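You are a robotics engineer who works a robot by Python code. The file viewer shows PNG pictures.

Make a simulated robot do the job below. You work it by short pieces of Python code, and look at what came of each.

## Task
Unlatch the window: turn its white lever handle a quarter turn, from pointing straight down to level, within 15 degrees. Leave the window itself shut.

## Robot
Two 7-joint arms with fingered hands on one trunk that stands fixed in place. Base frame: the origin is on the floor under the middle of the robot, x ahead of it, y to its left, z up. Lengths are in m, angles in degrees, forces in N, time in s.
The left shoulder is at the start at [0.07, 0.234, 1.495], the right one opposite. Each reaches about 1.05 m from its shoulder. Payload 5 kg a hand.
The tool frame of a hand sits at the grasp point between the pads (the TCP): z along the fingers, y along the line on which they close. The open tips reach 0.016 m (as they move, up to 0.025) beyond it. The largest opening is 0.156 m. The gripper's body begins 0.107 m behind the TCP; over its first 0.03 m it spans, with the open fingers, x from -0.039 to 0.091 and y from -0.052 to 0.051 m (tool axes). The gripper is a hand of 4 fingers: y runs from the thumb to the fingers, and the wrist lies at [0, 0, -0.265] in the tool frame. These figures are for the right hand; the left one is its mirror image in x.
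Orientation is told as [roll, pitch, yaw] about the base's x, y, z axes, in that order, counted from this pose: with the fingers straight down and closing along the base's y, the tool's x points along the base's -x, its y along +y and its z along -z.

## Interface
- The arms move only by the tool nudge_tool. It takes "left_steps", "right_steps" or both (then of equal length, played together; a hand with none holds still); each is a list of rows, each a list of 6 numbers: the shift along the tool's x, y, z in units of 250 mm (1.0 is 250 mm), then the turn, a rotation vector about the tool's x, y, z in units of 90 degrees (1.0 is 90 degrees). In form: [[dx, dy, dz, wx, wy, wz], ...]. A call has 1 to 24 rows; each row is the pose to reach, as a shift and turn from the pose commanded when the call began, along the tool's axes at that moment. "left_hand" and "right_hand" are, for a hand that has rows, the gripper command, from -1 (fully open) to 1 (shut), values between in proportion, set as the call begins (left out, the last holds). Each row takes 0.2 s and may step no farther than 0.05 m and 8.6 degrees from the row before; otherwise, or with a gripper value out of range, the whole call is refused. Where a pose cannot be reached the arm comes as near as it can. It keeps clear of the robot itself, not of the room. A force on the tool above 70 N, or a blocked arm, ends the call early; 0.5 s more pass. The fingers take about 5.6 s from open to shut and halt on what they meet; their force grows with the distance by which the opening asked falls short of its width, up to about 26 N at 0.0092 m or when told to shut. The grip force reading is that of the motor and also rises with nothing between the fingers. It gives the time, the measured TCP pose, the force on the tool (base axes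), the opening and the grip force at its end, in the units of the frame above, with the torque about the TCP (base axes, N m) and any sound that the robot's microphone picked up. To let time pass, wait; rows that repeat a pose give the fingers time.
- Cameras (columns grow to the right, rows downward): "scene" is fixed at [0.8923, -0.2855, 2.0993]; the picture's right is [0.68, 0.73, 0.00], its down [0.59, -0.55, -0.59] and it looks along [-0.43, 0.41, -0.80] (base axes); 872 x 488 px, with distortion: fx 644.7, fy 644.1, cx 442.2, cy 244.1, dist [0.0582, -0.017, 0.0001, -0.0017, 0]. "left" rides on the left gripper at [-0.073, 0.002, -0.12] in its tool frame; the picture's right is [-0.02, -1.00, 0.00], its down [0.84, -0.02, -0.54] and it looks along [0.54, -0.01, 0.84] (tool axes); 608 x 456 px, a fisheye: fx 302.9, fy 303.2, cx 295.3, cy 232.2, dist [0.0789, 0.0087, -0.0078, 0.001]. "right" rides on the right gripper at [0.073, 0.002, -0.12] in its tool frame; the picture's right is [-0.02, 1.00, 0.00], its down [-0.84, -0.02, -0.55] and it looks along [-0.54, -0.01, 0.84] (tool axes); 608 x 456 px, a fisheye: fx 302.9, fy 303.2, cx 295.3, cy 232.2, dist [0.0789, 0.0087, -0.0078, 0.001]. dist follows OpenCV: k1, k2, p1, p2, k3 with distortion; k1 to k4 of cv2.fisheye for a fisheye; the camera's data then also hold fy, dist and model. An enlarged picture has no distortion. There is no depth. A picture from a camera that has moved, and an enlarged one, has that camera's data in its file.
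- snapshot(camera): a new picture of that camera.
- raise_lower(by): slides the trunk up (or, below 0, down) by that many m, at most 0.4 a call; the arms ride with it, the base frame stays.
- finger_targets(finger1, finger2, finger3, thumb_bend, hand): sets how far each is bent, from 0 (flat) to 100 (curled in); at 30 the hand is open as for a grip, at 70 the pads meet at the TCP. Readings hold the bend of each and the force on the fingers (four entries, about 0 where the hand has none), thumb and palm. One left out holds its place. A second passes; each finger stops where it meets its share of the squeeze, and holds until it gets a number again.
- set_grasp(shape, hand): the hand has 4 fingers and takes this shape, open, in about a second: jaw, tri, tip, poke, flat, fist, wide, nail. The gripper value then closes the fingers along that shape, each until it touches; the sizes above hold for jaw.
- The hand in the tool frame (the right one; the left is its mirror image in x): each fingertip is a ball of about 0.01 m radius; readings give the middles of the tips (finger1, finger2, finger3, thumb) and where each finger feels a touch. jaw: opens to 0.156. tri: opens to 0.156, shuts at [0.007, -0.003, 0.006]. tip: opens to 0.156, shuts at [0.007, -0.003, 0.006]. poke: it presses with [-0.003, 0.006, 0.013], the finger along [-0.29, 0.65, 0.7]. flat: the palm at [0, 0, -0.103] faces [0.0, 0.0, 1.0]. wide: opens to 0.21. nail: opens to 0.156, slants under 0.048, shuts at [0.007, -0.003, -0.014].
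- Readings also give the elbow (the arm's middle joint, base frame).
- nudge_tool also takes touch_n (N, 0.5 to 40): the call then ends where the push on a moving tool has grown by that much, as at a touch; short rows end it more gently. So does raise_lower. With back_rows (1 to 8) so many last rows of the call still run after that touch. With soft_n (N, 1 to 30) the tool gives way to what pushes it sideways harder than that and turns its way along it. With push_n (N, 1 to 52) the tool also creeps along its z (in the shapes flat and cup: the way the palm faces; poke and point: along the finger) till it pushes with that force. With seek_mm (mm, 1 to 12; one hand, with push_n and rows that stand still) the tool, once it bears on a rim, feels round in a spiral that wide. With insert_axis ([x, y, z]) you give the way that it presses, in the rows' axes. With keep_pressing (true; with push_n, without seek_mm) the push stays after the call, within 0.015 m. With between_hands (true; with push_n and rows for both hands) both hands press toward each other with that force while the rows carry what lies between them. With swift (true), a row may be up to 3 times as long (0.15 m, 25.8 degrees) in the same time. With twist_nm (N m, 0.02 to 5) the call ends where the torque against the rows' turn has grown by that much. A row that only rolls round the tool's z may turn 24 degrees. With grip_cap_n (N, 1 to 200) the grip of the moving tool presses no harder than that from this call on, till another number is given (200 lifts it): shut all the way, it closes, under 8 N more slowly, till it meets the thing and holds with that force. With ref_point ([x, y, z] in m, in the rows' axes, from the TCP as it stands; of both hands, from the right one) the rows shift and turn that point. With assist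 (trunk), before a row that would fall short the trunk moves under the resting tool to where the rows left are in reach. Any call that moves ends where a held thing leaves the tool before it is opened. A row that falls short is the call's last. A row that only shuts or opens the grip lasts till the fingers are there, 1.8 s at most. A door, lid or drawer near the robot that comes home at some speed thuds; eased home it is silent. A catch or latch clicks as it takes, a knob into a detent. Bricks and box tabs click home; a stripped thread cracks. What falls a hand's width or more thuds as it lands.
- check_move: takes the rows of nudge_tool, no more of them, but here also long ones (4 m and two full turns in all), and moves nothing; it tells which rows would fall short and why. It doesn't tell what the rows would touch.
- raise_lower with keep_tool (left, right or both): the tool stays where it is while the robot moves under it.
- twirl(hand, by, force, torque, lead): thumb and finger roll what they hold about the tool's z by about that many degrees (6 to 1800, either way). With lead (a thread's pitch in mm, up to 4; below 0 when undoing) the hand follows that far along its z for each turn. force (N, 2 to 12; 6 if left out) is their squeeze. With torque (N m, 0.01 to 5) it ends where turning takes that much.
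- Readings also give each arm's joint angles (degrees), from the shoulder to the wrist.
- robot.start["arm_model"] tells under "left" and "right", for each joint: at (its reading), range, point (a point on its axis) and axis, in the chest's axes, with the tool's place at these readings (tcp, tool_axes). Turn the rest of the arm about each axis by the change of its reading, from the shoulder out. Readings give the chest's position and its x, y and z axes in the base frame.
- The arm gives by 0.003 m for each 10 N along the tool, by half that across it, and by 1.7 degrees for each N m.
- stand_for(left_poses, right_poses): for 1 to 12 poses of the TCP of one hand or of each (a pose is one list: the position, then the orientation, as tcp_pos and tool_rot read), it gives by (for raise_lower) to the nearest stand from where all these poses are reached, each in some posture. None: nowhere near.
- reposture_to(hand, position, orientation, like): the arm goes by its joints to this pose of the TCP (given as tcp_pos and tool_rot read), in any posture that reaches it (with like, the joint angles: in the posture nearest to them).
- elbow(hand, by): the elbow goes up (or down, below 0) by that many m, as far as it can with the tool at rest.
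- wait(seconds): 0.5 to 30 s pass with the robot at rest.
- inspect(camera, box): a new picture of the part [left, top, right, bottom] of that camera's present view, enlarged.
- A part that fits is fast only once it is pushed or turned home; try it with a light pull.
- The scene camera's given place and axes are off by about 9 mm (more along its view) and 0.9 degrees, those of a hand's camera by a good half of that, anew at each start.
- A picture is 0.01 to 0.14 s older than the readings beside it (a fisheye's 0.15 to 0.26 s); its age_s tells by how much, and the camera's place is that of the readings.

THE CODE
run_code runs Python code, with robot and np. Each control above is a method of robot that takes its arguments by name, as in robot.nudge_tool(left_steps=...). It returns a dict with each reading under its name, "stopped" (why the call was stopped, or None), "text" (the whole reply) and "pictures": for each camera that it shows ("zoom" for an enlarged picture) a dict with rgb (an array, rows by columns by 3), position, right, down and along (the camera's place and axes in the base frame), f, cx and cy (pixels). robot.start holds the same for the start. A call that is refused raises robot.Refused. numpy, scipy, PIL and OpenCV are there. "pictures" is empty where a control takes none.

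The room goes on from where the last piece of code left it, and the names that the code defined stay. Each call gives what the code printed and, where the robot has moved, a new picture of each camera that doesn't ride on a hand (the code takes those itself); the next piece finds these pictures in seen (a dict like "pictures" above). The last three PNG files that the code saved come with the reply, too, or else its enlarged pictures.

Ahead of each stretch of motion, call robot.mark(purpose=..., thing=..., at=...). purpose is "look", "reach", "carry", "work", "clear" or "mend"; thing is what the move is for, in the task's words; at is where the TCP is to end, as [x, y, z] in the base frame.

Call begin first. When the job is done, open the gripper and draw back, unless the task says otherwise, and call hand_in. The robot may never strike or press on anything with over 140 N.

Request:
begin()

```text
The code runs in /workdir/runs/start0.
clock: 0.0
left_tcp_pos: [0.4206, 0.166, 1.5545]
left_tool_rot: [0.0, 0.0, 0.1]
left_wrist_force: [-0.5, -0.9, 0.2]
left_torque: [0.02, -0.02, 0.0]
left_gripper_width: 0.1564
left_grip_force: 0.1
left_shape: jaw
left_bend: [30.0, 30.0, 30.0, 30.0]
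left_finger forces: [0.0, 0.1, 0.0, 0.0, 0.0, 0.0]
left_fingertips: [[-0.0227, 0.0877, 0.0059], [0.0226, 0.0881, 0.0053], [0.0222, -0.0872, 0.0056], [-0.0218, -0.0879, 0.0063]]
left_joint angles: [-14.2, 130.8, 46.6, 107.8, -43.8, 98.7, -46.2]
left_elbow: [0.15, 0.4819, 1.728]
right_tcp_pos: [0.4281, -0.149, 1.6385]
right_tool_rot: [0.0, 0.1, 0.0]
right_wrist_force: [0.2, -0.3, 0.9]
right_torque: [-0.05, 0.04, 0.01]
right_gripper_width: 0.1556
right_grip_force: 0.0
right_shape: jaw
right_bend: [30.0, 30.0, 30.0, 30.0]
right_finger forces: [0.0, 0.1, 0.0, 0.0, 0.1, 0.0]
right_fingertips: [[0.0216, 0.0869, 0.0057], [-0.0216, 0.0864, 0.0058], [-0.0218, -0.0878, 0.006], [0.0226, -0.087, 0.0059]]
right_joint angles: [-9.6, 140.9, 44.5, 95.5, -35.3, 104.0, 128.4]
right_elbow: [0.1411, -0.4374, 1.7734]
trunk travel left (down, up): [-0.881, 0.059]
chest position: [0.0, 0.0001, 1.4949]
chest axes: [[1.0, 0.0, -0.0001], [0.0, 1.0, 0.0], [0.0001, 0.0, 1.0]]
at 0 s; pictures: scene
```

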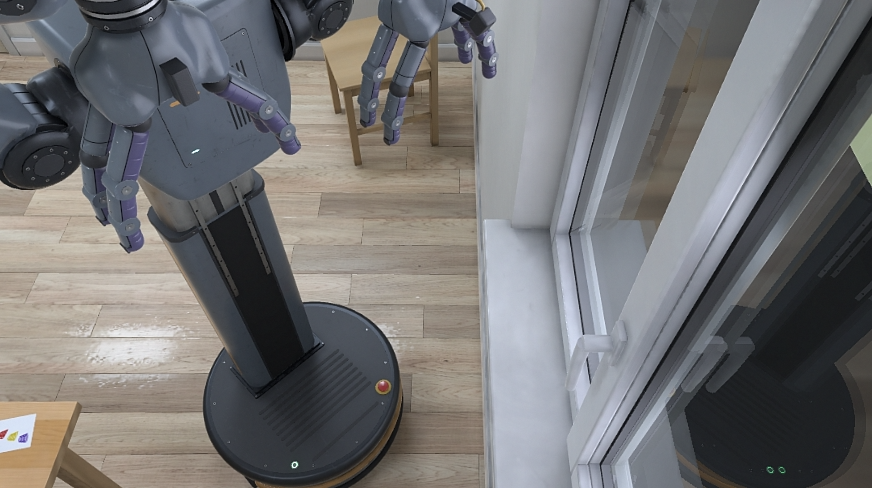

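```python
from PIL import Image
print(robot.start.keys())
print(robot.start['arm_model'])
sc=robot.start['pictures']['scene']
print({k:v for k,v in sc.items() if k!='rgb'})
z=robot.inspect(camera='scene',box=[530,290,690,420])
z1=z['pictures']['zoom']
print({k:v for k,v in z1.items() if k!='rgb'}, z1['rgb'].shape)
Image.fromarray(z1['rgb']).save('z.png')
l=robot.snapshot(camera='left'); r=robot.snapshot(camera='right')
L0=l['pictures']['left'];R0=r['pictures']['right']
Image.fromarray(L0['rgb']).save('l.png');Image.fromarray(R0['rgb']).save('r.png')
print({k:v for k,v in L0.items() if k!='rgb'})
print({k:v for k,v in R0.items() if k!='rgb'})
```

```text
dict_keys(['stopped', 'text', 'clock', 'left_tcp_pos', 'left_tool_rot', 'left_wrist_force', 'left_torque', 'left_gripper_width', 'left_grip_force', 'left_shape', 'left_bend', 'left_finger forces', 'left_fingertips', 'left_joint angles', 'left_elbow', 'right_tcp_pos', 'right_tool_rot', 'right_wrist_force', 'right_torque', 'right_gripper_width', 'right_grip_force', 'right_shape', 'right_bend', 'right_finger forces', 'right_fingertips', 'right_joint angles', 'right_elbow', 'trunk travel left (down, up)', 'chest position', 'chest axes', 'pictures', 'arm_model'])
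{'left': {'at': [-14.23, 130.77, 46.57, 107.85, -43.79, 98.71, -46.19], 'range': [[-66.0, 170.0], [-23.0, 147.0], [-147.0, 147.0], [2.0, 144.0], [-164.0, 164.0], [-115.0, 115.0], [-172.0, 172.0]], 'point': [[0.0698, 0.157, 0.0001], [0.0698, 0.2336, 0.0001], [0.0867, 0.3134, 0.0668], [0.1525, 0.4841, 0.2345], [0.2621, 0.4106, 0.2786], [0.4203, 0.1652, 0.3224], [0.4204, 0.1652, 0.2674]], 'axis': [[0.0, -1.0, 0.0], [0.9694, 0.0, -0.2457], [-0.1604, -0.7573, -0.633], [0.576, 0.4489, -0.6831], [-0.7138, 0.6835, -0.1527], [0.6915, 0.7224, 0.001], [-0.0016, 0.0001, 1.0]], 'slides': [False, False, False, False, False, False, False], 'tcp': [0.4207, 0.1652, 0.0578], 'tool_axes': [[-1.0, -0.0011, -0.0016], [-0.0011, 1.0, -0.0001], [0.0016, -0.0001, -1.0]]}, 'right': {'at': [-9.62, 140.89, 44.51, 95.47, -35.29, 103.97, 128.4], 'range': [[-66.0, 170.0], [-23.0, 147.0], [-147.0, 147.0], [2.0, 144.0], [-164.0, 164.0], [-115.0, 115.0], [-172.0, 172.0]], 'point': [[0.0698, -0.157, 0.0001], [0.0698, -0.2336, 0.0001], [0.0835, -0.3001, 0.0807], [0.1408, -0.4374, 0.2793], [0.2504, -0.3749, 0.3381], [0.4271, -0.1488, 0.4078], [0.4271, -0.1488, 0.3528]], 'axis': [[0.0, -1.0, 0.0], [-0.986, 0.0, 0.1669], [0.1295, -0.6308, 0.7651], [-0.616, 0.5534, 0.5605], [0.7611, 0.6016, 0.2425], [-0.6201, 0.7845, 0.0001], [0.0008, 0.0008, -1.0]], 'slides': [False, False, False, False, False, False, False], 'tcp': [0.4273, -0.1486, 0.1432], 'tool_axes': [[-1.0, 0.0013, -0.0008], [0.0013, 1.0, 0.0008], [0.0008, 0.0008, -1.0]]}}
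{'position': array([ 0.8923, -0.2855,  2.0993]), 'right': array([0.6839, 0.7296, 0.    ]), 'down': array([ 0.5866, -0.5499, -0.5946]), 'along': array([-0.4338,  0.4067, -0.804 ]), 'f': 644.7, 'cx': 442.2, 'cy': 244.1, 'fy': 644.1, 'dist': array([ 0.0582, -0.017 ,  0.0001, -0.0017,  0.    ]), 'model': 'radial', 'age_s': 0.12}
{'position': array([ 0.8923, -0.2855,  2.0993]), 'right': array([0.6839, 0.7296, 0.    ]), 'down': array([ 0.5866, -0.5499, -0.5946]), 'along': array([-0.4338,  0.4067, -0.804 ]), 'f': 2423.2, 'cx': -191.2, 'cy': -171.5, 'age_s': 0.12} (487, 872, 3)
{'position': array([0.4947, 0.1678, 1.6753]), 'right': array([ 2.420e-02, -9.997e-01,  4.000e-04]), 'down': array([-0.839 , -0.02  ,  0.5436]), 'along': array([-0.5436, -0.0135, -0.8393]), 'f': 302.9, 'cx': 295.3, 'cy': 232.2, 'fy': 303.2, 'dist': array([ 0.0789,  0.0087, -0.0078,  0.001 ]), 'model': 'fisheye', 'age_s': 0.189}
{'position': array([ 0.3547, -0.1456,  1.7576]), 'right': array([2.520e-02, 9.997e-01, 5.000e-04]), 'down': array([ 0.8378, -0.0213,  0.5456]), 'along': array([ 0.5454, -0.0133, -0.8381]), 'f': 302.9, 'cx': 295.3, 'cy': 232.2, 'fy': 303.2, 'dist': array([ 0.0789,  0.0087, -0.0078,  0.001 ]), 'model': 'fisheye', 'age_s': 0.175}
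at 0 s; pictures: z.png, l.png, r.png
```

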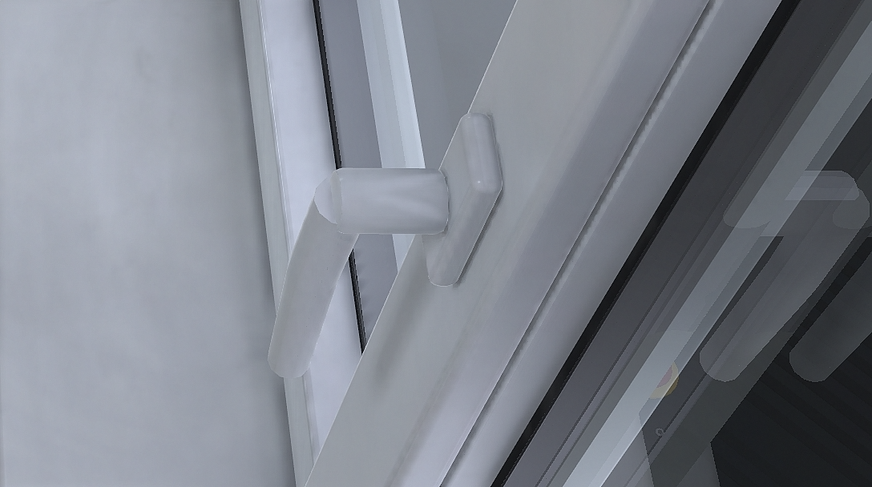

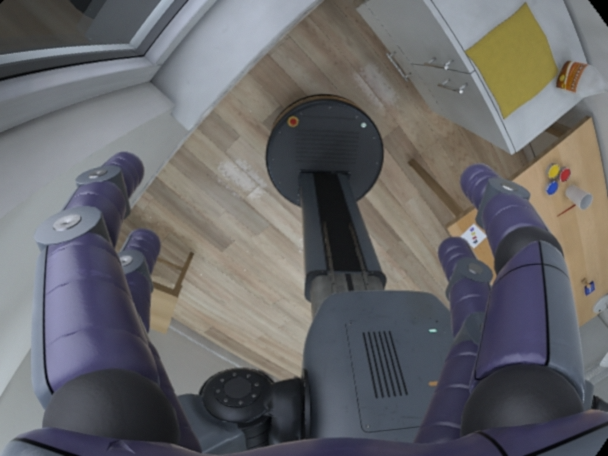

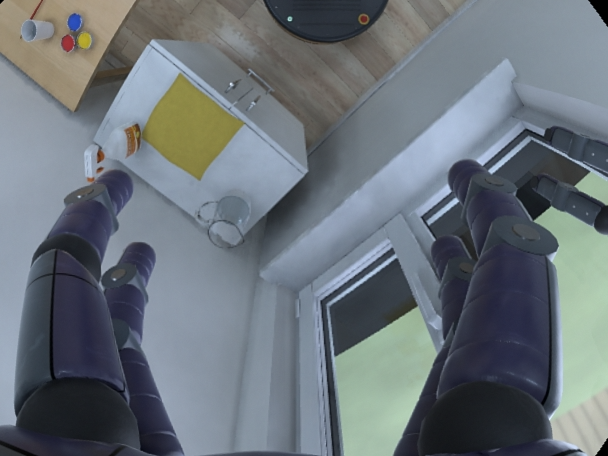

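```python
z=robot.inspect(camera='right',box=[370,250,490,370]); zr=z['pictures']['zoom']
Image.fromarray(zr['rgb']).save('zr.png'); print({k:v for k,v in zr.items() if k!='rgb'}, zr['rgb'].shape)
z=robot.inspect(camera='right',box=[240,150,500,456]); zr2=z['pictures']['zoom']
Image.fromarray(zr2['rgb']).save('zr2.png'); print({k:v for k,v in zr2.items() if k!='rgb'}, zr2['rgb'].shape)
z=robot.inspect(camera='scene',box=[440,190,872,488]); zs2=z['pictures']['zoom']
Image.fromarray(zs2['rgb']).save('zs2.png'); print({k:v for k,v in zs2.items() if k!='rgb'}, zs2['rgb'].shape)
```

```text
{'position': array([ 0.3547, -0.1456,  1.7576]), 'right': array([2.520e-02, 9.997e-01, 5.000e-04]), 'down': array([ 0.8378, -0.0213,  0.5456]), 'along': array([ 0.5454, -0.0133, -0.8381]), 'f': 1183.4, 'cx': -296.8, 'cy': -51.5, 'age_s': 0.175} (608, 608, 3)
{'position': array([ 0.3547, -0.1456,  1.7576]), 'right': array([2.520e-02, 9.997e-01, 5.000e-04]), 'down': array([ 0.8378, -0.0213,  0.5456]), 'along': array([ 0.5454, -0.0133, -0.8381]), 'f': 463.5, 'cx': 141.7, 'cy': 145.2, 'age_s': 0.175} (608, 608, 3)
{'position': array([ 0.8923, -0.2855,  2.0993]), 'right': array([0.6839, 0.7296, 0.    ]), 'down': array([ 0.5866, -0.5499, -0.5946]), 'along': array([-0.4338,  0.4067, -0.804 ]), 'f': 1060.3, 'cx': 153.7, 'cy': 88.9, 'age_s': 0.12} (487, 872, 3)
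at 0 s; pictures: zr.png, zr2.png, zs2.png
```

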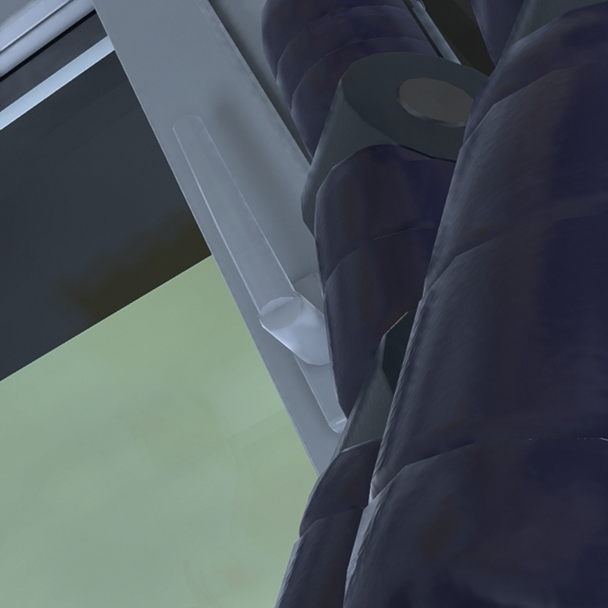

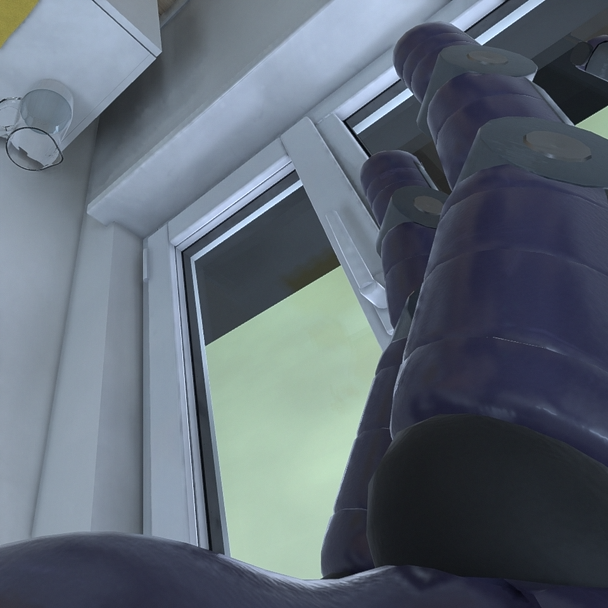

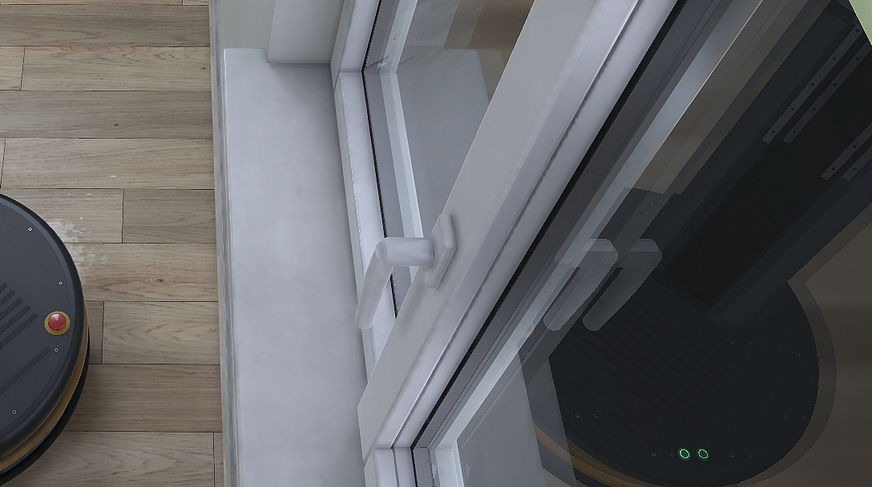

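```python
import cv2
def ray(p,u,v):
    if 'dist' in p and p.get('model')=='fisheye':
        K=np.array([[p['f'],0,p['cx']],[0,p['fy'],p['cy']],[0,0,1]])
        x,y=cv2.fisheye.undistortPoints(np.array([[[u,v]]],float),K,np.array(p['dist'],float))[0,0]
    elif 'dist' in p:
        K=np.array([[p['f'],0,p['cx']],[0,p['fy'],p['cy']],[0,0,1]])
        x,y=cv2.undistortPoints(np.array([[[u,v]]],float),K,np.array(p['dist'],float))[0,0]
    else:
        x,y=(u-p['cx'])/p['f'],(v-p['cy'])/p['f']
    d=x*p['right']+y*p['down']+p['along']
    return np.array(p['position']),d/np.linalg.norm(d)
def tri(*rs):
    A=np.zeros((3,3));b=np.zeros(3)
    for o,d in rs:
        M=np.eye(3)-np.outer(d,d);A+=M;b+=M@o
    X=np.linalg.solve(A,b)
    return X,[np.linalg.norm(np.cross(X-o,d)) for o,d in rs]
np.set_printoptions(precision=4,suppress=True)
print('tip',tri(ray(z1,287,370),ray(zr,187,122)))
print('elbow',tri(ray(z1,326,198),ray(zr,281,311)))
print('plate top right',tri(ray(z1,482,187),ray(zr,335,427)))
def onz(r,z): o,d=r; return o+d*(z-o[2])/d[2]
# horizontal lines
for nm,p,a,b in [('sill edge',zs2,(224,50),(238,485)),('floor',zs2,(209,5),(224,485)),('frame',zs2,(362,75),(396,312)),('sill r',zr2,(88,208),(400,-5)),('glass r',zr2,(182,249),(294,168))]:
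    A=onz(ray(p,*a),1.0);B=onz(ray(p,*b),1.0);d=B-A
    print(nm,A,B,np.degrees(np.arctan2(d[1],d[0])))
```

```text
tip (array([0.7509, 0.0789, 1.3132]), [np.float64(0.004933560405575073), np.float64(0.004933560405575091)])
elbow (array([0.7442, 0.0745, 1.4351]), [np.float64(0.0041798815425239996), np.float64(0.004179881542524148)])
plate top right (array([0.7798, 0.0941, 1.464 ]), [np.float64(0.002992982866185302), np.float64(0.0029929828661853135)])
sill edge [0.3161 0.3824 1.    ] [ 0.7206 -0.0077  1.    ] -43.96781074971275
floor [0.2467 0.4236 1.    ] [ 0.7109 -0.0181  1.    ] -43.57293886839089
frame [0.4682 0.4839 1.    ] [0.71   0.2561 1.    ] -43.29971703203708
sill r [ 1.005  -0.2765  1.    ] [0.5697 0.2656 1.    ] 128.76517784591923
glass r [ 1.1328 -0.0727  1.    ] [0.9104 0.1478 1.    ] 135.24059874405916
at 0 s; pictures: none, as the robot has not moved
```

```python
from scipy.spatial.transform import Rotation as Rot
R_ref=np.diag([-1.,1,-1])
def Rof(rpy): return Rot.from_euler('xyz',rpy,degrees=True).as_matrix()@R_ref
def rpyof(R): return Rot.from_matrix(R@R_ref.T).as_euler('xyz',degrees=True)
def row(p0,R0_,p,R):
    return list(R0_.T@(p-p0)/0.25)+list(Rot.from_matrix(R0_.T@R).as_rotvec(degrees=True)/90)
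yaw=np.radians(46.3)
n=np.array([np.cos(yaw),np.sin(yaw),0]); up=np.array([0,0,1.]); rt=np.cross(n,up)
Rg=np.column_stack([-up,np.cross(n,-up),n])
p0=np.array(robot.start['right_tcp_pos']);Rs=Rof(robot.start['right_tool_rot'])
hub=np.array([0.748,0.077,1.43])
G=hub-0.07*up
pre=G-0.10*n
def turnpose(a,G=G,Rg=Rg,hub=hub):
    Q=Rot.from_rotvec(n*np.radians(a)).as_matrix()
    return hub+Q@(G-hub),Q@Rg
for s in (-1,1):
    rows=[row(p0,Rs,pre,Rg),row(p0,Rs,G,Rg)]+[row(p0,Rs,*turnpose(s*a)) for a in (30,60,90)]
    p,R=turnpose(s*90); rows.append(row(p0,Rs,p-0.12*n,R))
    print(s,robot.check_move(right_steps=rows)['text'])
z=robot.inspect(camera='scene',box=[555,310,645,400]); z3=z['pictures']['zoom']
Image.fromarray(z3['rgb']).save('z3.png'); print({k:v for k,v in z3.items() if k!='rgb'}, z3['rgb'].shape)
```

```text
-1 right hand would fall short: row 1, 2, 3, 4, 5, 6 (row 1: joint 1, 7 at its end (1 is at the shoulder); short by 0.051 m and 12.0 degrees; another posture of the arm reaches the last pose; with assist the robot looks for a place from which the rows are in reach)
right fingertips at the last pose, as now bent (base frame): [[0.736, -0.069, 1.344], [0.704, -0.038, 1.344], [0.704, -0.038, 1.518], [0.736, -0.069, 1.518]]
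1 right hand would fall short: row 1, 2, 3, 4, 5, 6 (row 1: joint 1, 7 at its end (1 is at the shoulder); short by 0.051 m and 12.0 degrees; another posture of the arm reaches the last pose; with assist the robot looks for a place from which the rows are in reach)
right fingertips at the last pose, as now bent (base frame): [[0.603, 0.058, 1.517], [0.634, 0.028, 1.517], [0.635, 0.028, 1.343], [0.603, 0.059, 1.343]]
{'position': array([ 0.8923, -0.2855,  2.0993]), 'right': array([0.6839, 0.7296, 0.    ]), 'down': array([ 0.5866, -0.5499, -0.5946]), 'along': array([-0.4338,  0.4067, -0.804 ]), 'f': 3500.4, 'cx': -417.3, 'cy': -356.2, 'age_s': 0.12} (487, 872, 3)
at 0 s; pictures: scene, z3.png
```

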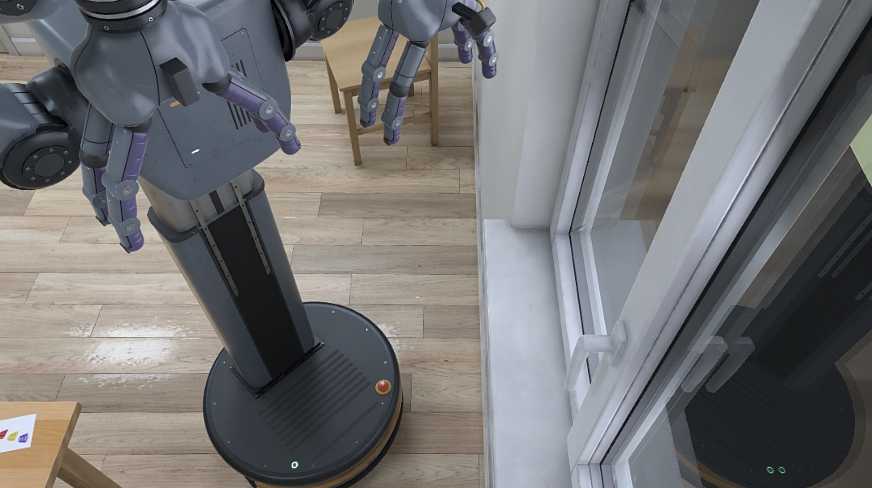

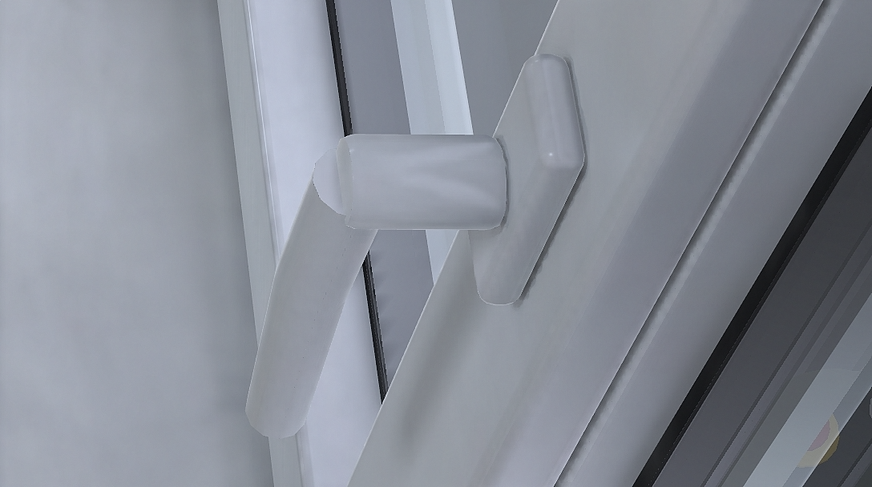

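```python
Ru=np.column_stack([up,np.cross(n,up),n])
pl=np.array(robot.start['left_tcp_pos']);Rl=Rof(robot.start['left_tool_rot'])
for hand,pp,RR in (('right',p0,Rs),('left',pl,Rl)):
  for nm,Rx in (('xup',Ru),('xdown',Rg)):
    print(hand,nm,'angle',np.degrees(Rot.from_matrix(RR.T@Rx).magnitude()))
    for s in (-1,1):
        rows=[row(pp,RR,pre,Rx),row(pp,RR,G,Rx)]+[row(pp,RR,*turnpose(s*a,Rg=Rx)) for a in (30,60,90)]
        p,R=turnpose(s*90,Rg=Rx); rows.append(row(pp,RR,p-0.12*n,R))
        print('  ',s,robot.check_move(**{hand+'_steps':rows})['text'].split('\n')[0])
```

```text
right xup angle 147.69030994751805
   -1 every row is in reach
   1 right hand would fall short: row 4 (row 4: joint 1, 2 at its end (1 is at the shoulder); short by 0.03 m and 277.0 degrees; another posture of the arm reaches the last pose; with assist the robot looks for a place from which the rows are in reach)
right xdown angle 98.97679106391752
   -1 right hand would fall short: row 1, 2, 3, 4, 5, 6 (row 1: joint 1, 7 at its end (1 is at the shoulder); short by 0.051 m and 12.0 degrees; another posture of the arm reaches the last pose; with assist the robot looks for a place from which the rows are in reach)
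   1 right hand would fall short: row 1, 2, 3, 4, 5, 6 (row 1: joint 1, 7 at its end (1 is at the shoulder); short by 0.051 m and 12.0 degrees; another posture of the arm reaches the last pose; with assist the robot looks for a place from which the rows are in reach)
left xup angle 147.78692996194343
   -1 left hand would fall short: row 1, 2, 3, 4, 5, 6 (row 1: joint 2, 6 at its end (1 is at the shoulder); short by 0.285 m and 117.0 degrees; another posture of the arm reaches the last pose; with assist the robot looks for a place from which the rows are in reach)
   1 left hand would fall short: row 1, 2, 3, 4, 5, 6 (row 1: joint 2, 6 at its end (1 is at the shoulder); short by 0.285 m and 117.0 degrees; another posture of the arm reaches the last pose; with assist the robot looks for a place from which the rows are in reach)
left xdown angle 98.85465302186184
   -1 left hand would fall short: row 1, 2, 3, 4, 5, 6 (row 1: the arm would meet the other arm; short by 0.186 m and 50.0 degrees; another posture of the arm reaches the last pose; with assist the robot looks for a place from which the rows are in reach)
   1 left hand would fall short: row 1, 2, 3, 4, 5, 6 (row 1: the arm would meet the other arm; short by 0.186 m and 50.0 degrees; another posture of the arm reaches the last pose; with assist the robot looks for a place from which the rows are in reach)
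at 0 s; pictures: scene
```

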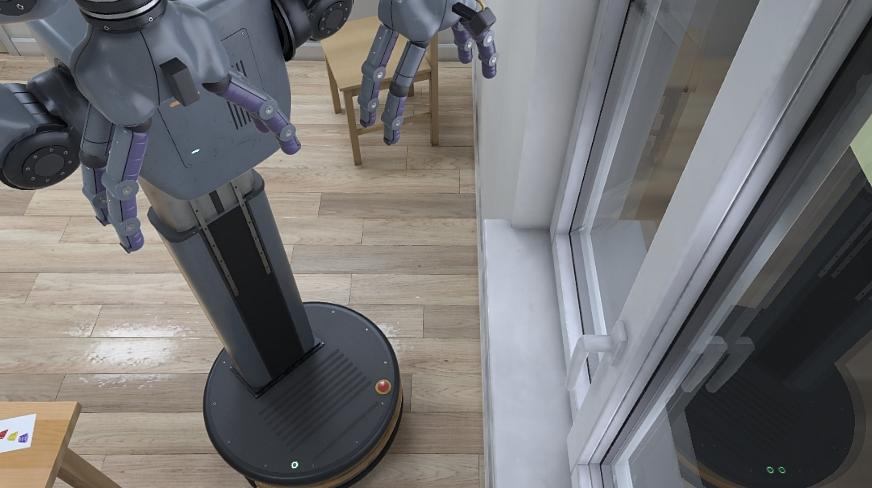

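```python
def prof(N,a=0.22):
    t=np.arange(1,N+1)/N; v=1/(1-a)
    return np.where(t<a,v*t*t/(2*a),np.where(t>1-a,1-v*(1-t)**2/(2*a),v*(t-a/2)))
def path(pa,Ra,pb,Rb,N,a=0.22):
    w=Rot.from_matrix(Ra.T@Rb).as_rotvec()
    return [(pa+s*(pb-pa),Ra@Rot.from_rotvec(s*w).as_matrix()) for s in prof(N,a)]
pre=G-0.085*n
P=path(p0,Rs,pre,Ru,24)
for p,R in P[::2]+[P[-1]]: print(p,'z',R[:,2],'wrist',p-0.265*R[:,2],'n.p %.3f'%(n@p))
rows=[row(p0,Rs,p,R) for p,R in P]
c=robot.check_move(right_steps=rows); print(c['text']); print(c.keys())
```

```text
[ 0.4294 -0.1482  1.6371] z [-0.0055  0.0089 -0.9999] wrist [ 0.4309 -0.1505  1.9021] n.p 0.190
[ 0.44   -0.1415  1.6258] z [-0.0324  0.0807 -0.9962] wrist [ 0.4486 -0.1629  1.8898] n.p 0.202
[ 0.4611 -0.1282  1.6033] z [-0.0702  0.2273 -0.9713] wrist [ 0.4797 -0.1884  1.8607] n.p 0.226
[ 0.4889 -0.1107  1.5736] z [-0.0848  0.4169 -0.905 ] wrist [ 0.5114 -0.2212  1.8135] n.p 0.258
[ 0.5168 -0.0931  1.5439] z [-0.0587  0.5906 -0.8048] wrist [ 0.5324 -0.2496  1.7572] n.p 0.290
[ 0.5447 -0.0755  1.5141] z [ 0.0062  0.7346 -0.6785] wrist [ 0.5431 -0.2702  1.6939] n.p 0.322
[ 0.5726 -0.0579  1.4844] z [ 0.1052  0.8379 -0.5356] wrist [ 0.5448 -0.28    1.6263] n.p 0.354
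[ 0.6005 -0.0404  1.4546] z [ 0.2307  0.8928 -0.3868] wrist [ 0.5394 -0.277   1.5571] n.p 0.386
[ 0.6284 -0.0228  1.4249] z [ 0.3733  0.8952 -0.2435] wrist [ 0.5295 -0.26    1.4894] n.p 0.418
[ 0.6562 -0.0053  1.3952] z [ 0.5217  0.8451 -0.1167] wrist [ 0.518  -0.2292  1.4262] n.p 0.450
[0.6774 0.0081 1.3727] z [ 0.6319  0.7741 -0.037 ] wrist [ 0.5099 -0.1971  1.3825] n.p 0.474
[0.688  0.0147 1.3614] z [ 0.6845  0.729  -0.0038] wrist [ 0.5066 -0.1785  1.3624] n.p 0.486
[0.6893 0.0155 1.36  ] z [0.6909 0.723  0.    ] wrist [ 0.5062 -0.176   1.36  ] n.p 0.487
right hand would fall short: row 19 (row 19: joint 1 at its end (1 is at the shoulder); short by 0.019 m and 6.0 degrees; another posture of the arm reaches the last pose; with assist the robot looks for a place from which the rows are in reach)
right fingertips at the last pose, as now bent (base frame): [[0.757, -0.04, 1.383], [0.757, -0.04, 1.339], [0.631, 0.08, 1.339], [0.631, 0.08, 1.383]]
dict_keys(['stopped', 'text', 'right hand would fall short', 'right fingertips at the last pose, as now bent (base frame)', 'pictures'])
at 0 s; pictures: scene
```

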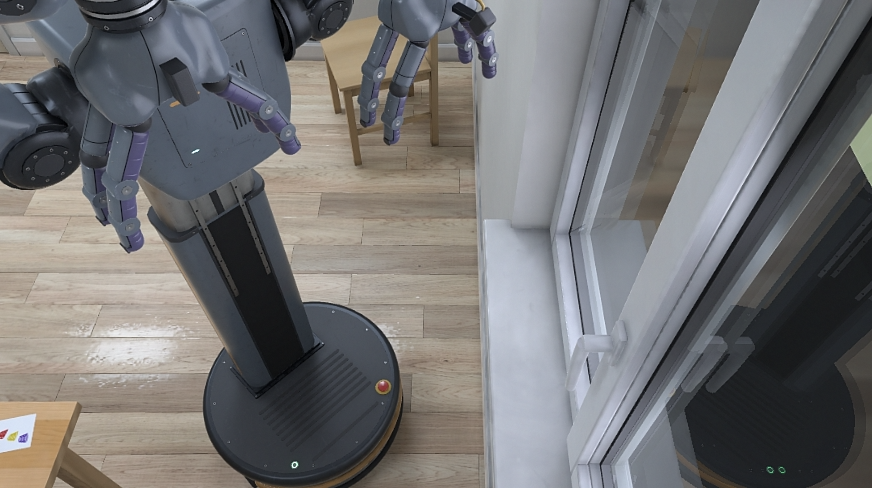

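```python
from scipy.optimize import least_squares
M=robot.start['arm_model']['right']; q0=np.array(M['at']); rng=np.array(M['range']); chest=np.array(robot.start['chest position'])
def fk(q,chest=chest):
    R=np.eye(3);t=np.zeros(3);pts=[]
    for i in range(7):
        a=np.array(M['axis'][i]);a/=np.linalg.norm(a);c=np.array(M['point'][i])
        pts.append(R@c+t+chest)
        Q=Rot.from_rotvec(a*np.radians(q[i]-q0[i])).as_matrix()
        t=R@(c-Q@c)+t;R=R@Q
    return R@np.array(M['tcp'])+t+chest,R@np.array(M['tool_axes']).T,pts
def ik(p,R,qs,w=1e-4):
    def f(q):
        a,b,_=fk(q)
        return np.r_[(a-p)*5,Rot.from_matrix(b.T@R).as_rotvec(),w*(q-qs)]
    s=least_squares(f,np.clip(qs,rng[:,0]+1,rng[:,1]-1),bounds=(rng[:,0],rng[:,1]))
    return s.x,np.linalg.norm(s.fun[:6])
np.set_printoptions(precision=3,suppress=True,linewidth=160)
rs=np.random.RandomState(0);sol=[]
for k in range(60):
    q,e=ik(pre,Ru,rs.uniform(rng[:,0],rng[:,1]),1e-5)
    if e<2e-3: sol.append(q)
sol.sort(key=lambda q:np.abs(q-q0).sum())
for q in sol[:30]: print(q.round(0),fk(q)[2][3],np.abs(q-q0).sum().round())
```

```text
[-50. 147.  32. 125. 135.  48.  68.] [ 0.319 -0.412  1.67 ] 375.0
[ 30.  48. -52. 118.  -5. -10. 147.] [ 0.212 -0.479  1.285] 413.0
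[ 32.  50. -54. 116. -14.  -8. 158.] [ 0.217 -0.484  1.294] 414.0
[ 32.  50. -54. 116. -16.  -8. 160.] [ 0.217 -0.485  1.296] 414.0
[ 34.  51. -56. 114. -26.  -6. 172.] [ 0.222 -0.489  1.305] 416.0
[ 16.  34. -34. 124.  34. -23.  97.] [ 0.179 -0.417  1.214] 467.0
[ 14.  32. -31. 124.  37. -25.  91.] [ 0.173 -0.403  1.203] 476.0
[ 14.  31. -31. 124.  38. -26.  90.] [ 0.172 -0.399  1.201] 479.0
[-52. 146.  24. 109. -66. -46. -90.] [ 0.323 -0.42   1.655] 481.0
[-51. 147.  23. 109. -66. -47. -89.] [ 0.324 -0.416  1.658] 482.0
[-51. 147.  23. 109. -66. -47. -89.] [ 0.324 -0.416  1.659] 482.0
[-66. 131.  42. 109. -73. -33. -98.] [ 0.307 -0.483  1.574] 484.0
[ 11.  25. -27. 125.  41. -30.  82.] [ 0.163 -0.37   1.183] 494.0
[  9.  18. -22. 125.  44. -36.  74.] [ 0.151 -0.328  1.165] 512.0
[  8.  15. -21. 125.  44. -38.  71.] [ 0.148 -0.312  1.16 ] 518.0
[  5.   3. -15. 125.  45. -47.  61.] [ 0.135 -0.243  1.148] 542.0
[  4.  -7. -12. 125.  44. -54.  54.] [ 0.128 -0.186  1.15 ] 559.0
[  4. -23.  -6. 125.  40. -64.  42.] [ 0.124 -0.093  1.176] 586.0
[  4. -23.  -6. 125.  40. -64.  42.] [ 0.124 -0.093  1.176] 586.0
[  12.   22.  -16.  109. -106.   32. -133.] [ 0.168 -0.357  1.179] 619.0
[  11.   18.  -14.  109. -107.   34. -135.] [ 0.163 -0.337  1.171] 620.0
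[   9.   12.  -10.  109. -110.   39. -138.] [ 0.154 -0.3    1.159] 622.0
[  19.   37.  -28.  109. -100.   19. -126.] [ 0.194 -0.432  1.231] 622.0
[   6.   -2.   -3.  110. -116.   49. -145.] [ 0.141 -0.222  1.149] 629.0
[   6.   -3.   -2.  110. -117.   51. -146.] [ 0.139 -0.211  1.15 ] 630.0
[  32.   49.  -44.  109.  -95.    7. -118.] [ 0.222 -0.484  1.298] 639.0
[  43.   55.  -56.  109. -103.    2. -103.] [ 0.238 -0.504  1.343] 653.0
[  45.   55.  -57.  109. -110.    2.  -95.] [ 0.241 -0.506  1.35 ] 654.0
[  43.   54.  -60.  109.  -72.   -2. -135.] [ 0.237 -0.503  1.339] 664.0
[  58.   59.  -65.  116. -164.    8.  -32.] [ 0.253 -0.518  1.396] 665.0
at 0 s; pictures: none, as the robot has not moved
```

```python
for seed in ([14,32,-31,124,37,-25,91],[22,40,-42,122,22,-17,113]):
    qg,e=ik(pre,Ru,np.array(seed,float)); print(qg,e)
    for s in np.linspace(0,1,11):
        p,R,pts=fk(q0+s*(qg-q0)); d=(pre-p0)/np.linalg.norm(pre-p0)
        print('%.1f'%s,p,R[:,2],'n.p %.3f'%(n@p),'dev %.3f'%np.linalg.norm(np.cross(p-p0,d)),'elbow',pts[3])
print(robot.stand_for(right_poses=[list(pre)+list(rpyof(Ru)),list(G)+list(rpyof(Ru))])['text'])
```

```text
[ 14.283  31.428 -31.324 124.357  36.945 -25.085  91.132] 6.01372285175903e-07
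0.0 [ 0.427 -0.149  1.638] [ 0.001  0.001 -1.   ] n.p 0.188 dev 0.001 elbow [ 0.141 -0.437  1.774]
0.1 [ 0.459 -0.154  1.636] [ 0.049  0.369 -0.928] n.p 0.206 dev 0.025 elbow [ 0.126 -0.49   1.73 ]
0.2 [ 0.495 -0.163  1.647] [ 0.13   0.678 -0.724] n.p 0.224 dev 0.062 elbow [ 0.114 -0.533  1.676]
0.3 [ 0.536 -0.184  1.662] [ 0.238  0.871 -0.429] n.p 0.237 dev 0.109 elbow [ 0.105 -0.564  1.614]
0.4 [ 0.581 -0.217  1.668] [ 0.364  0.924 -0.114] n.p 0.244 dev 0.163 elbow [ 0.102 -0.581  1.546]
0.5 [ 0.629 -0.254  1.653] [0.5   0.854 0.146] n.p 0.251 dev 0.214 elbow [ 0.103 -0.584  1.477]
0.6 [ 0.676 -0.278  1.609] [0.632 0.717 0.295] n.p 0.266 dev 0.252 elbow [ 0.11  -0.573  1.408]
0.7 [ 0.715 -0.27   1.541] [0.744 0.588 0.317] n.p 0.299 dev 0.260 elbow [ 0.121 -0.548  1.343]
0.8 [ 0.739 -0.217  1.464] [0.811 0.534 0.238] n.p 0.353 dev 0.224 elbow [ 0.137 -0.51   1.286]
0.9 [ 0.734 -0.117  1.397] [0.803 0.586 0.113] n.p 0.422 dev 0.136 elbow [ 0.155 -0.461  1.239]
1.0 [0.689 0.016 1.36 ] [0.691 0.723 0.   ] n.p 0.487 dev 0.000 elbow [ 0.173 -0.402  1.203]
[ 21.152  41.251 -41.2   122.281  22.328 -16.552 113.311] 1.081128217101143e-06
0.0 [ 0.427 -0.149  1.638] [ 0.001  0.001 -1.   ] n.p 0.188 dev 0.001 elbow [ 0.141 -0.437  1.774]
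0.1 [ 0.461 -0.162  1.631] [ 0.055  0.325 -0.944] n.p 0.201 dev 0.030 elbow [ 0.124 -0.486  1.735]
0.2 [ 0.498 -0.176  1.632] [ 0.139  0.607 -0.783] n.p 0.217 dev 0.065 elbow [ 0.111 -0.527  1.687]
0.3 [ 0.538 -0.194  1.634] [ 0.241  0.803 -0.544] n.p 0.231 dev 0.105 elbow [ 0.102 -0.558  1.631]
0.4 [ 0.579 -0.216  1.631] [ 0.354  0.893 -0.277] n.p 0.244 dev 0.148 elbow [ 0.099 -0.577  1.569]
0.5 [ 0.622 -0.237  1.614] [ 0.47   0.882 -0.034] n.p 0.259 dev 0.188 elbow [ 0.102 -0.585  1.506]
0.6 [ 0.664 -0.246  1.579] [0.579 0.803 0.137] n.p 0.281 dev 0.215 elbow [ 0.111 -0.58   1.443]
0.7 [ 0.699 -0.232  1.527] [0.674 0.708 0.212] n.p 0.316 dev 0.218 elbow [ 0.126 -0.563  1.382]
0.8 [ 0.722 -0.183  1.465] [0.739 0.646 0.195] n.p 0.366 dev 0.187 elbow [ 0.146 -0.535  1.328]
0.9 [ 0.722 -0.098  1.405] [0.752 0.65  0.112] n.p 0.428 dev 0.114 elbow [ 0.169 -0.496  1.281]
1.0 [0.689 0.016 1.36 ] [0.691 0.723 0.   ] n.p 0.487 dev 0.000 elbow [ 0.193 -0.449  1.244]
solution.py:74: UserWarning: Gimbal lock detected. Setting third angle to zero since it is not possible to uniquely determine all angles.
by: 0.0
at 0 s; pictures: scene
```

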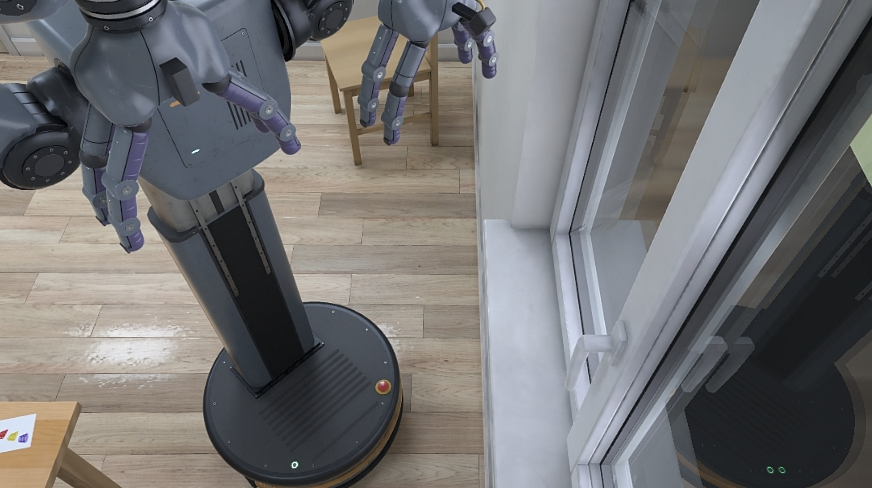

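```python
import warnings; warnings.filterwarnings('ignore')
def st_path(pa,Ra,pb,Rb,N,kp=0,ks=0,kt=0,bulge=np.zeros(3),a=0.15):
    za,zb=Ra[:,2],Rb[:,2]; ax=np.cross(za,zb); ang=np.arctan2(np.linalg.norm(ax),za@zb); ax/=np.linalg.norm(ax)
    R1=Rot.from_rotvec(ax*ang).as_matrix()@Ra
    tw=Rot.from_matrix(R1.T@Rb).as_rotvec()[2]
    out=[]
    for s in prof(N,a):
        g=lambda k:s+k*s*(1-s)
        out.append((pa+g(kp)*(pb-pa)+4*s*(1-s)*bulge,Rot.from_rotvec(ax*ang*g(ks)).as_matrix()@Ra@Rot.from_rotvec([0,0,tw*g(kt)]).as_matrix()))
    return out
def maxstep(P,pa,Ra):
    Q=[(pa,Ra)]+P
    return max(np.linalg.norm(b[0]-a[0]) for a,b in zip(Q,Q[1:])),max(np.degrees(Rot.from_matrix(a[1].T@b[1]).magnitude()) for a,b in zip(Q,Q[1:]))
tail=[(G,Ru)]+[turnpose(-a,Rg=Ru) for a in range(10,91,10)]
tail.append((tail[-1][0]-0.12*n,tail[-1][1]))
for kw in (dict(),dict(ks=0.5,kt=-0.3),dict(ks=0.5,kt=-0.3,kp=-0.6),dict(kp=-0.8),dict(kp=0.6),dict(ks=-0.3,kt=0.2),dict(bulge=np.array([0.04,-0.05,0.02]))):
    P=st_path(p0,Rs,pre,Ru,24,**kw)
    print(kw,np.round(maxstep(P,p0,Rs),3))
    print('   ',robot.check_move(right_steps=[row(p0,Rs,*x) for x in P])['text'].split('\n')[0])
    print('   ',robot.check_move(right_steps=[row(p0,Rs,*x) for x in P[1::2]+tail])['text'].split('\n')[0])
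```

```text
{} [0.02  7.898]
    right hand would fall short: row 19, 20, 21, 22, 23, 24 (row 19: joint 1, 7 at its end (1 is at the shoulder); short by 0.004 m and 1.0 degrees; another posture of the arm reaches the last pose; with assist the robot looks for a place from which the rows are in reach)
    right hand would fall short: row 10, 11, 12, 13, 14, 15, 16, 17, 18, 19, 20, 21, 22, 23 (row 10: joint 1, 7 at its end (1 is at the shoulder); short by 0.025 m and 11.0 degrees; another posture of the arm reaches the last pose; with assist the robot looks for a place from which the rows are in reach)
{'ks': 0.5, 'kt': -0.3} [0.02  8.468]
    right hand would fall short: row 19, 20, 21, 22, 23, 24 (row 19: joint 1, 7 at its end (1 is at the shoulder); short by 0.022 m and 10.0 degrees; another posture of the arm reaches the last pose; with assist the robot looks for a place from which the rows are in reach)
    right hand would fall short: row 10, 11, 12, 13, 14, 15, 16, 17, 18, 19, 20, 21, 22, 23 (row 10: joint 1, 7 at its end (1 is at the shoulder); short by 0.043 m and 18.0 degrees; another posture of the arm reaches the last pose; with assist the robot looks for a place from which the rows are in reach)
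{'ks': 0.5, 'kt': -0.3, 'kp': -0.6} [0.029 8.468]
    right hand would fall short: row 19, 20, 21, 22, 23, 24 (row 19: joint 1, 7 at its end (1 is at the shoulder); short by 0.015 m and 5.0 degrees; another posture of the arm reaches the last pose; with assist the robot looks for a place from which the rows are in reach)
    right hand would fall short: row 10, 11, 12, 13, 14, 15, 16, 17, 18, 19, 20, 21, 22, 23 (row 10: joint 1, 7 at its end (1 is at the shoulder); short by 0.046 m and 14.0 degrees; another posture of the arm reaches the last pose; with assist the robot looks for a place from which the rows are in reach)
{'kp': -0.8} [0.032 7.898]
    right hand would fall short: row 20, 21, 22, 23, 24 (row 20: joint 1, 7 at its end (1 is at the shoulder); short by 0.022 m and 6.0 degrees; another posture of the arm reaches the last pose; with assist the robot looks for a place from which the rows are in reach)
    right hand would fall short: row 10, 11, 12, 13, 14, 15, 16, 17, 18, 19, 20, 21, 22, 23 (row 10: joint 1, 7 at its end (1 is at the shoulder); short by 0.023 m and 6.0 degrees; another posture of the arm reaches the last pose; with assist the robot looks for a place from which the rows are in reach)
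{'kp': 0.6} [0.029 7.898]
    right hand would fall short: row 19, 20, 21, 22, 23, 24 (row 19: joint 1, 7 at its end (1 is at the shoulder); short by 0.009 m and 5.0 degrees; another posture of the arm reaches the last pose; with assist the robot looks for a place from which the rows are in reach)
    right hand would fall short: row 10, 11, 12, 13, 14, 15, 16, 17, 18, 19, 20, 21, 22, 23 (row 10: joint 1, 7 at its end (1 is at the shoulder); short by 0.021 m and 14.0 degrees; another posture of the arm reaches the last pose; with assist the robot looks for a place from which the rows are in reach)
{'ks': -0.3, 'kt': 0.2} [0.02  8.263]
    right hand would fall short: row 11, 12, 13, 20, 21, 22, 23, 24 (row 11: joint 2, 7 at its end (1 is at the shoulder); short by 0.019 m and 7.0 degrees; another posture of the arm reaches the last pose; with assist the robot looks for a place from which the rows are in reach)
    right hand would fall short: row 6, 7, 10, 11, 12, 13, 14, 15, 16, 17, 18, 19, 20, 21, 22, 23 (row 6: joint 2, 7 at its end (1 is at the shoulder); short by 0.032 m and 12.0 degrees; another posture of the arm reaches the last pose; with assist the robot looks for a place from which the rows are in reach)
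{'bulge': array([ 0.04, -0.05,  0.02])} [0.024 7.898]
    right hand would fall short: row 20, 21, 22, 23, 24 (row 20: joint 1, 7 at its end (1 is at the shoulder); short by 0.026 m and 8.0 degrees; another posture of the arm reaches the last pose; with assist the robot looks for a place from which the rows are in reach)
    right hand would fall short: row 10, 11, 12, 13, 14, 15, 16, 17, 18, 19, 20, 21, 22, 23 (row 10: joint 1, 7 at its end (1 is at the shoulder); short by 0.026 m and 8.0 degrees; another posture of the arm reaches the last pose; with assist the robot looks for a place from which the rows are in reach)
at 0 s; pictures: scene
```

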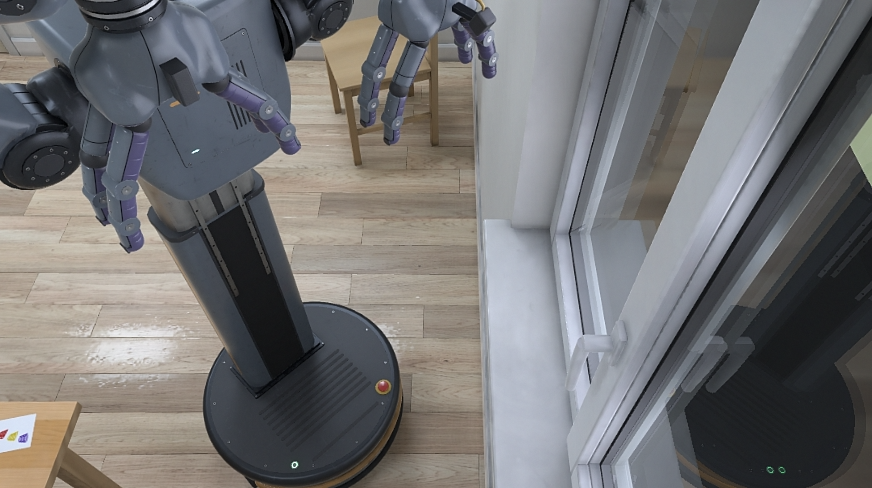

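```python
for so,dz in ((0.10,0.0),(0.11,0.02)):
  pre=G-so*n+dz*up
  for seed in ([22,40,-42,122,22,-17,113],[26,45,-47,120,10,-13,130],[30,48,-52,118,-5,-10,147]):
    qg,e=ik(pre,Ru,np.array(seed,float))
    d=(pre-p0)/np.linalg.norm(pre-p0)
    T=[fk(q0+s*(qg-q0))[0] for s in np.linspace(0,1,41)]
    print(so,qg.round(0),'dev %.3f'%max(np.linalg.norm(np.cross(p-p0,d)) for p in T),'len %.2f'%np.linalg.norm(np.diff(T,axis=0),axis=1).sum())
    q=qg
    for i,(p,R) in enumerate(path(pre,Ru,G,Ru,8)+tail[1:]):
        q,e=ik(p,R,q,1e-3); q,e=ik(p,R,q,1e-4)
        if i in (7,10,13,16,17): print('      ',i,q.round(0),'%.4f'%e)
print(rpyof(Ru),np.abs(Rof(rpyof(Ru))-Ru).max())
```

```text
0.1 [ 19.  43. -40. 124.  22. -16. 114.] dev 0.206 len 0.62
       7 [ 31.  29. -47. 109.  22. -18. 111.] 0.0000
       10 [ 41.  37. -55. 105.  16. -11.  97.] 0.0000
       13 [ 50.  41. -63. 101.   7.  -7.  84.] 0.0000
       16 [ 59.  44. -70. 100.  -3.  -5.  71.] 0.0000
       17 [ 44.  62. -57. 116.  -5.  -2.  73.] 0.0000
0.1 [ 23.  47. -45. 122.   9. -12. 130.] dev 0.191 len 0.59
       7 [ 36.  34. -53. 108.  11. -14. 127.] 0.0000
       10 [ 44.  39. -60. 103.   2.  -8. 114.] 0.0000
       13 [ 53.  42. -66.  99.  -8.  -4. 101.] 0.0000
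       16 [ 61.  45. -71.  97. -19.  -2.  89.] 0.0000
       17 [ 45.  62. -57. 114. -21.   0.  89.] 0.0000
0.1 [ 27.  50. -50. 120.  -5.  -9. 148.] dev 0.189 len 0.59
       7 [ 40.  37. -59. 105.  -3. -11. 145.] 0.0000
       10 [ 47.  40. -63. 100. -14.  -5. 132.] 0.0000
       13 [ 54.  43. -67.  96. -25.  -2. 119.] 0.0000
       16 [ 62.  45. -70.  94. -37.   0. 107.] 0.0000
       17 [ 44.  61. -55. 111. -36.   3. 105.] 0.0000
0.11 [ 19.  46. -39. 127.  24. -17. 115.] dev 0.195 len 0.59
       7 [ 31.  29. -47. 109.  22. -18. 111.] 0.0000
       10 [ 41.  37. -55. 105.  16. -11.  97.] 0.0000
       13 [ 50.  41. -63. 101.   7.  -7.  84.] 0.0000
       16 [ 59.  44. -70. 100.  -3.  -5.  71.] 0.0000
       17 [ 44.  62. -57. 116.  -5.  -2.  73.] 0.0000
0.11 [ 24.  50. -45. 125.  11. -13. 131.] dev 0.179 len 0.55
       7 [ 36.  34. -53. 108.  11. -14. 127.] 0.0000
       10 [ 44.  39. -60. 103.   2.  -8. 114.] 0.0000
       13 [ 53.  42. -66.  99.  -8.  -4. 101.] 0.0000
       16 [ 61.  45. -71.  97. -19.  -2.  89.] 0.0000
       17 [ 45.  62. -57. 114. -21.   0.  89.] 0.0000
0.11 [ 29.  53. -50. 122.  -4. -10. 149.] dev 0.176 len 0.55
       7 [ 40.  37. -59. 105.  -3. -11. 145.] 0.0000
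       10 [ 47.  40. -63. 100. -13.  -5. 132.] 0.0000
       13 [ 54.  43. -67.  96. -25.  -2. 119.] 0.0000
       16 [ 62.  45. -70.  94. -37.   0. 107.] 0.0000
       17 [ 44.  61. -55. 111. -36.   3. 105.] 0.0000
[133.7  90.    0. ] 2.220446049250313e-16
at 0 s; pictures: none, as the robot has not moved
```

```python
pre=G-0.11*n+0.02*up
qg,e=ik(pre,Ru,np.array([22,48,-42,126,17,-15,123.]))
robot.mark(purpose='reach',thing='white lever handle',at=[float(x) for x in pre])
r=robot.reposture_to(hand='right',position=[float(x) for x in pre],orientation=[float(x) for x in rpyof(Ru)],like=[float(x) for x in qg])
print(r['text'])
s=robot.snapshot(camera='right'); R1=s['pictures']['right']; Image.fromarray(R1['rgb']).save('r1.png')
print({k:v for k,v in R1.items() if k!='rgb'})
```

```text
clock: 5.8
left_tcp_pos: [0.4208, 0.1659, 1.5544]
left_tool_rot: [0.0, 0.0, 0.1]
left_wrist_force: [1.0, 0.5, 0.9]
left_torque: [-0.01, 0.04, 0.0]
left_gripper_width: 0.1564
left_grip_force: 0.1
left_shape: jaw
left_bend: [30.0, 30.0, 30.0, 30.0]
left_finger forces: [0.0, 0.0, 0.0, 0.0, 0.1, 0.1]
left_fingertips: [[-0.0227, 0.0877, 0.0059], [0.0226, 0.0881, 0.0053], [0.0222, -0.0872, 0.0056], [-0.0218, -0.0879, 0.0063]]
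left_joint angles: [-14.3, 130.8, 46.5, 107.9, -43.8, 98.7, -46.2]
left_elbow: [0.15, 0.4819, 1.728]
right_tcp_pos: [0.6716, -0.0022, 1.379]
right_tool_rot: [13.8, 89.9, -120.1]
right_wrist_force: [-1.0, -1.6, -0.2]
right_torque: [0.02, -0.04, 0.01]
right_gripper_width: 0.1556
right_grip_force: 0.0
right_shape: jaw
right_bend: [30.0, 30.0, 30.0, 30.0]
right_finger forces: [0.1, 0.1, 0.0, 0.0, 0.0, 0.0]
right_fingertips: [[0.0216, 0.0869, 0.0057], [-0.0216, 0.0864, 0.0058], [-0.0218, -0.0878, 0.006], [0.0226, -0.087, 0.0059]]
right_joint angles: [-57.9, 126.6, 46.1, 129.5, 138.0, 32.4, 50.9]
right_elbow: [0.2731, -0.5021, 1.5965]
trunk travel left (down, up): [-0.881, 0.059]
chest position: [-0.0001, -0.0, 1.4951]
chest axes: [[1.0, 0.0, -0.0001], [0.0, 1.0, 0.0001], [0.0001, -0.0001, 1.0]]
{'position': array([ 0.59 , -0.091,  1.452]), 'right': array([ 0.721, -0.693, -0.024]), 'down': array([-0.393, -0.381, -0.837]), 'along': array([ 0.571,  0.612, -0.547]), 'f': 302.9, 'cx': 295.3, 'cy': 232.2, 'fy': 303.2, 'dist': array([ 0.079,  0.009, -0.008,  0.001]), 'model': 'fisheye', 'age_s': 0.196}
at 6 s; pictures: scene, r1.png
```

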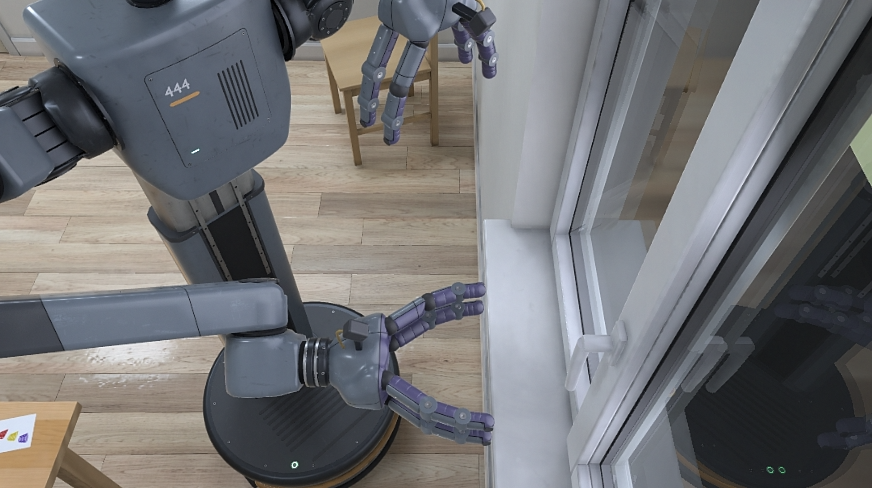

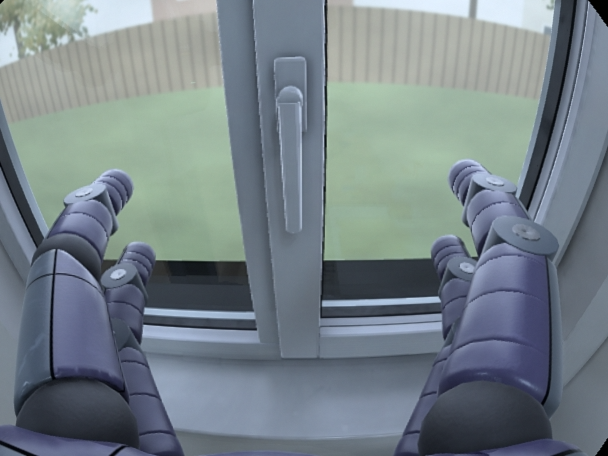

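```python
z=robot.inspect(camera='right',box=[195,45,395,245]); zr3=z['pictures']['zoom']
Image.fromarray(zr3['rgb']).save('zr3.png'); print({k:v for k,v in zr3.items() if k!='rgb'}, zr3['rgb'].shape)
z=robot.inspect(camera='scene',box=[420,270,650,460]); zs3=z['pictures']['zoom']
Image.fromarray(zs3['rgb']).save('zs3.png'); print({k:v for k,v in zs3.items() if k!='rgb'}, zs3['rgb'].shape)
pc,Rc=pre.copy(),Ru.copy()
print(robot.check_move(right_steps=[row(pc,Rc,*x) for x in path(pre,Ru,G,Ru,8)+tail[1:]])['text'])
```

```text
{'position': array([ 0.59 , -0.091,  1.452]), 'right': array([ 0.721, -0.693, -0.024]), 'down': array([-0.393, -0.381, -0.837]), 'along': array([ 0.571,  0.612, -0.547]), 'f': 805.2, 'cx': 304.9, 'cy': 570.6, 'age_s': 0.196} (608, 608, 3)
{'position': array([ 0.892, -0.285,  2.099]), 'right': array([0.684, 0.73 , 0.   ]), 'down': array([ 0.587, -0.55 , -0.595]), 'along': array([-0.434,  0.407, -0.804]), 'f': 1662.5, 'cx': 197.6, 'cy': -66.5, 'age_s': 0.108} (487, 872, 3)
every row is in reach
right fingertips at the last pose, as now bent (base frame): [[0.704, -0.039, 1.517], [0.736, -0.069, 1.517], [0.736, -0.069, 1.343], [0.704, -0.039, 1.343]]
at 6 s; pictures: scene, zr3.png, zs3.png
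```

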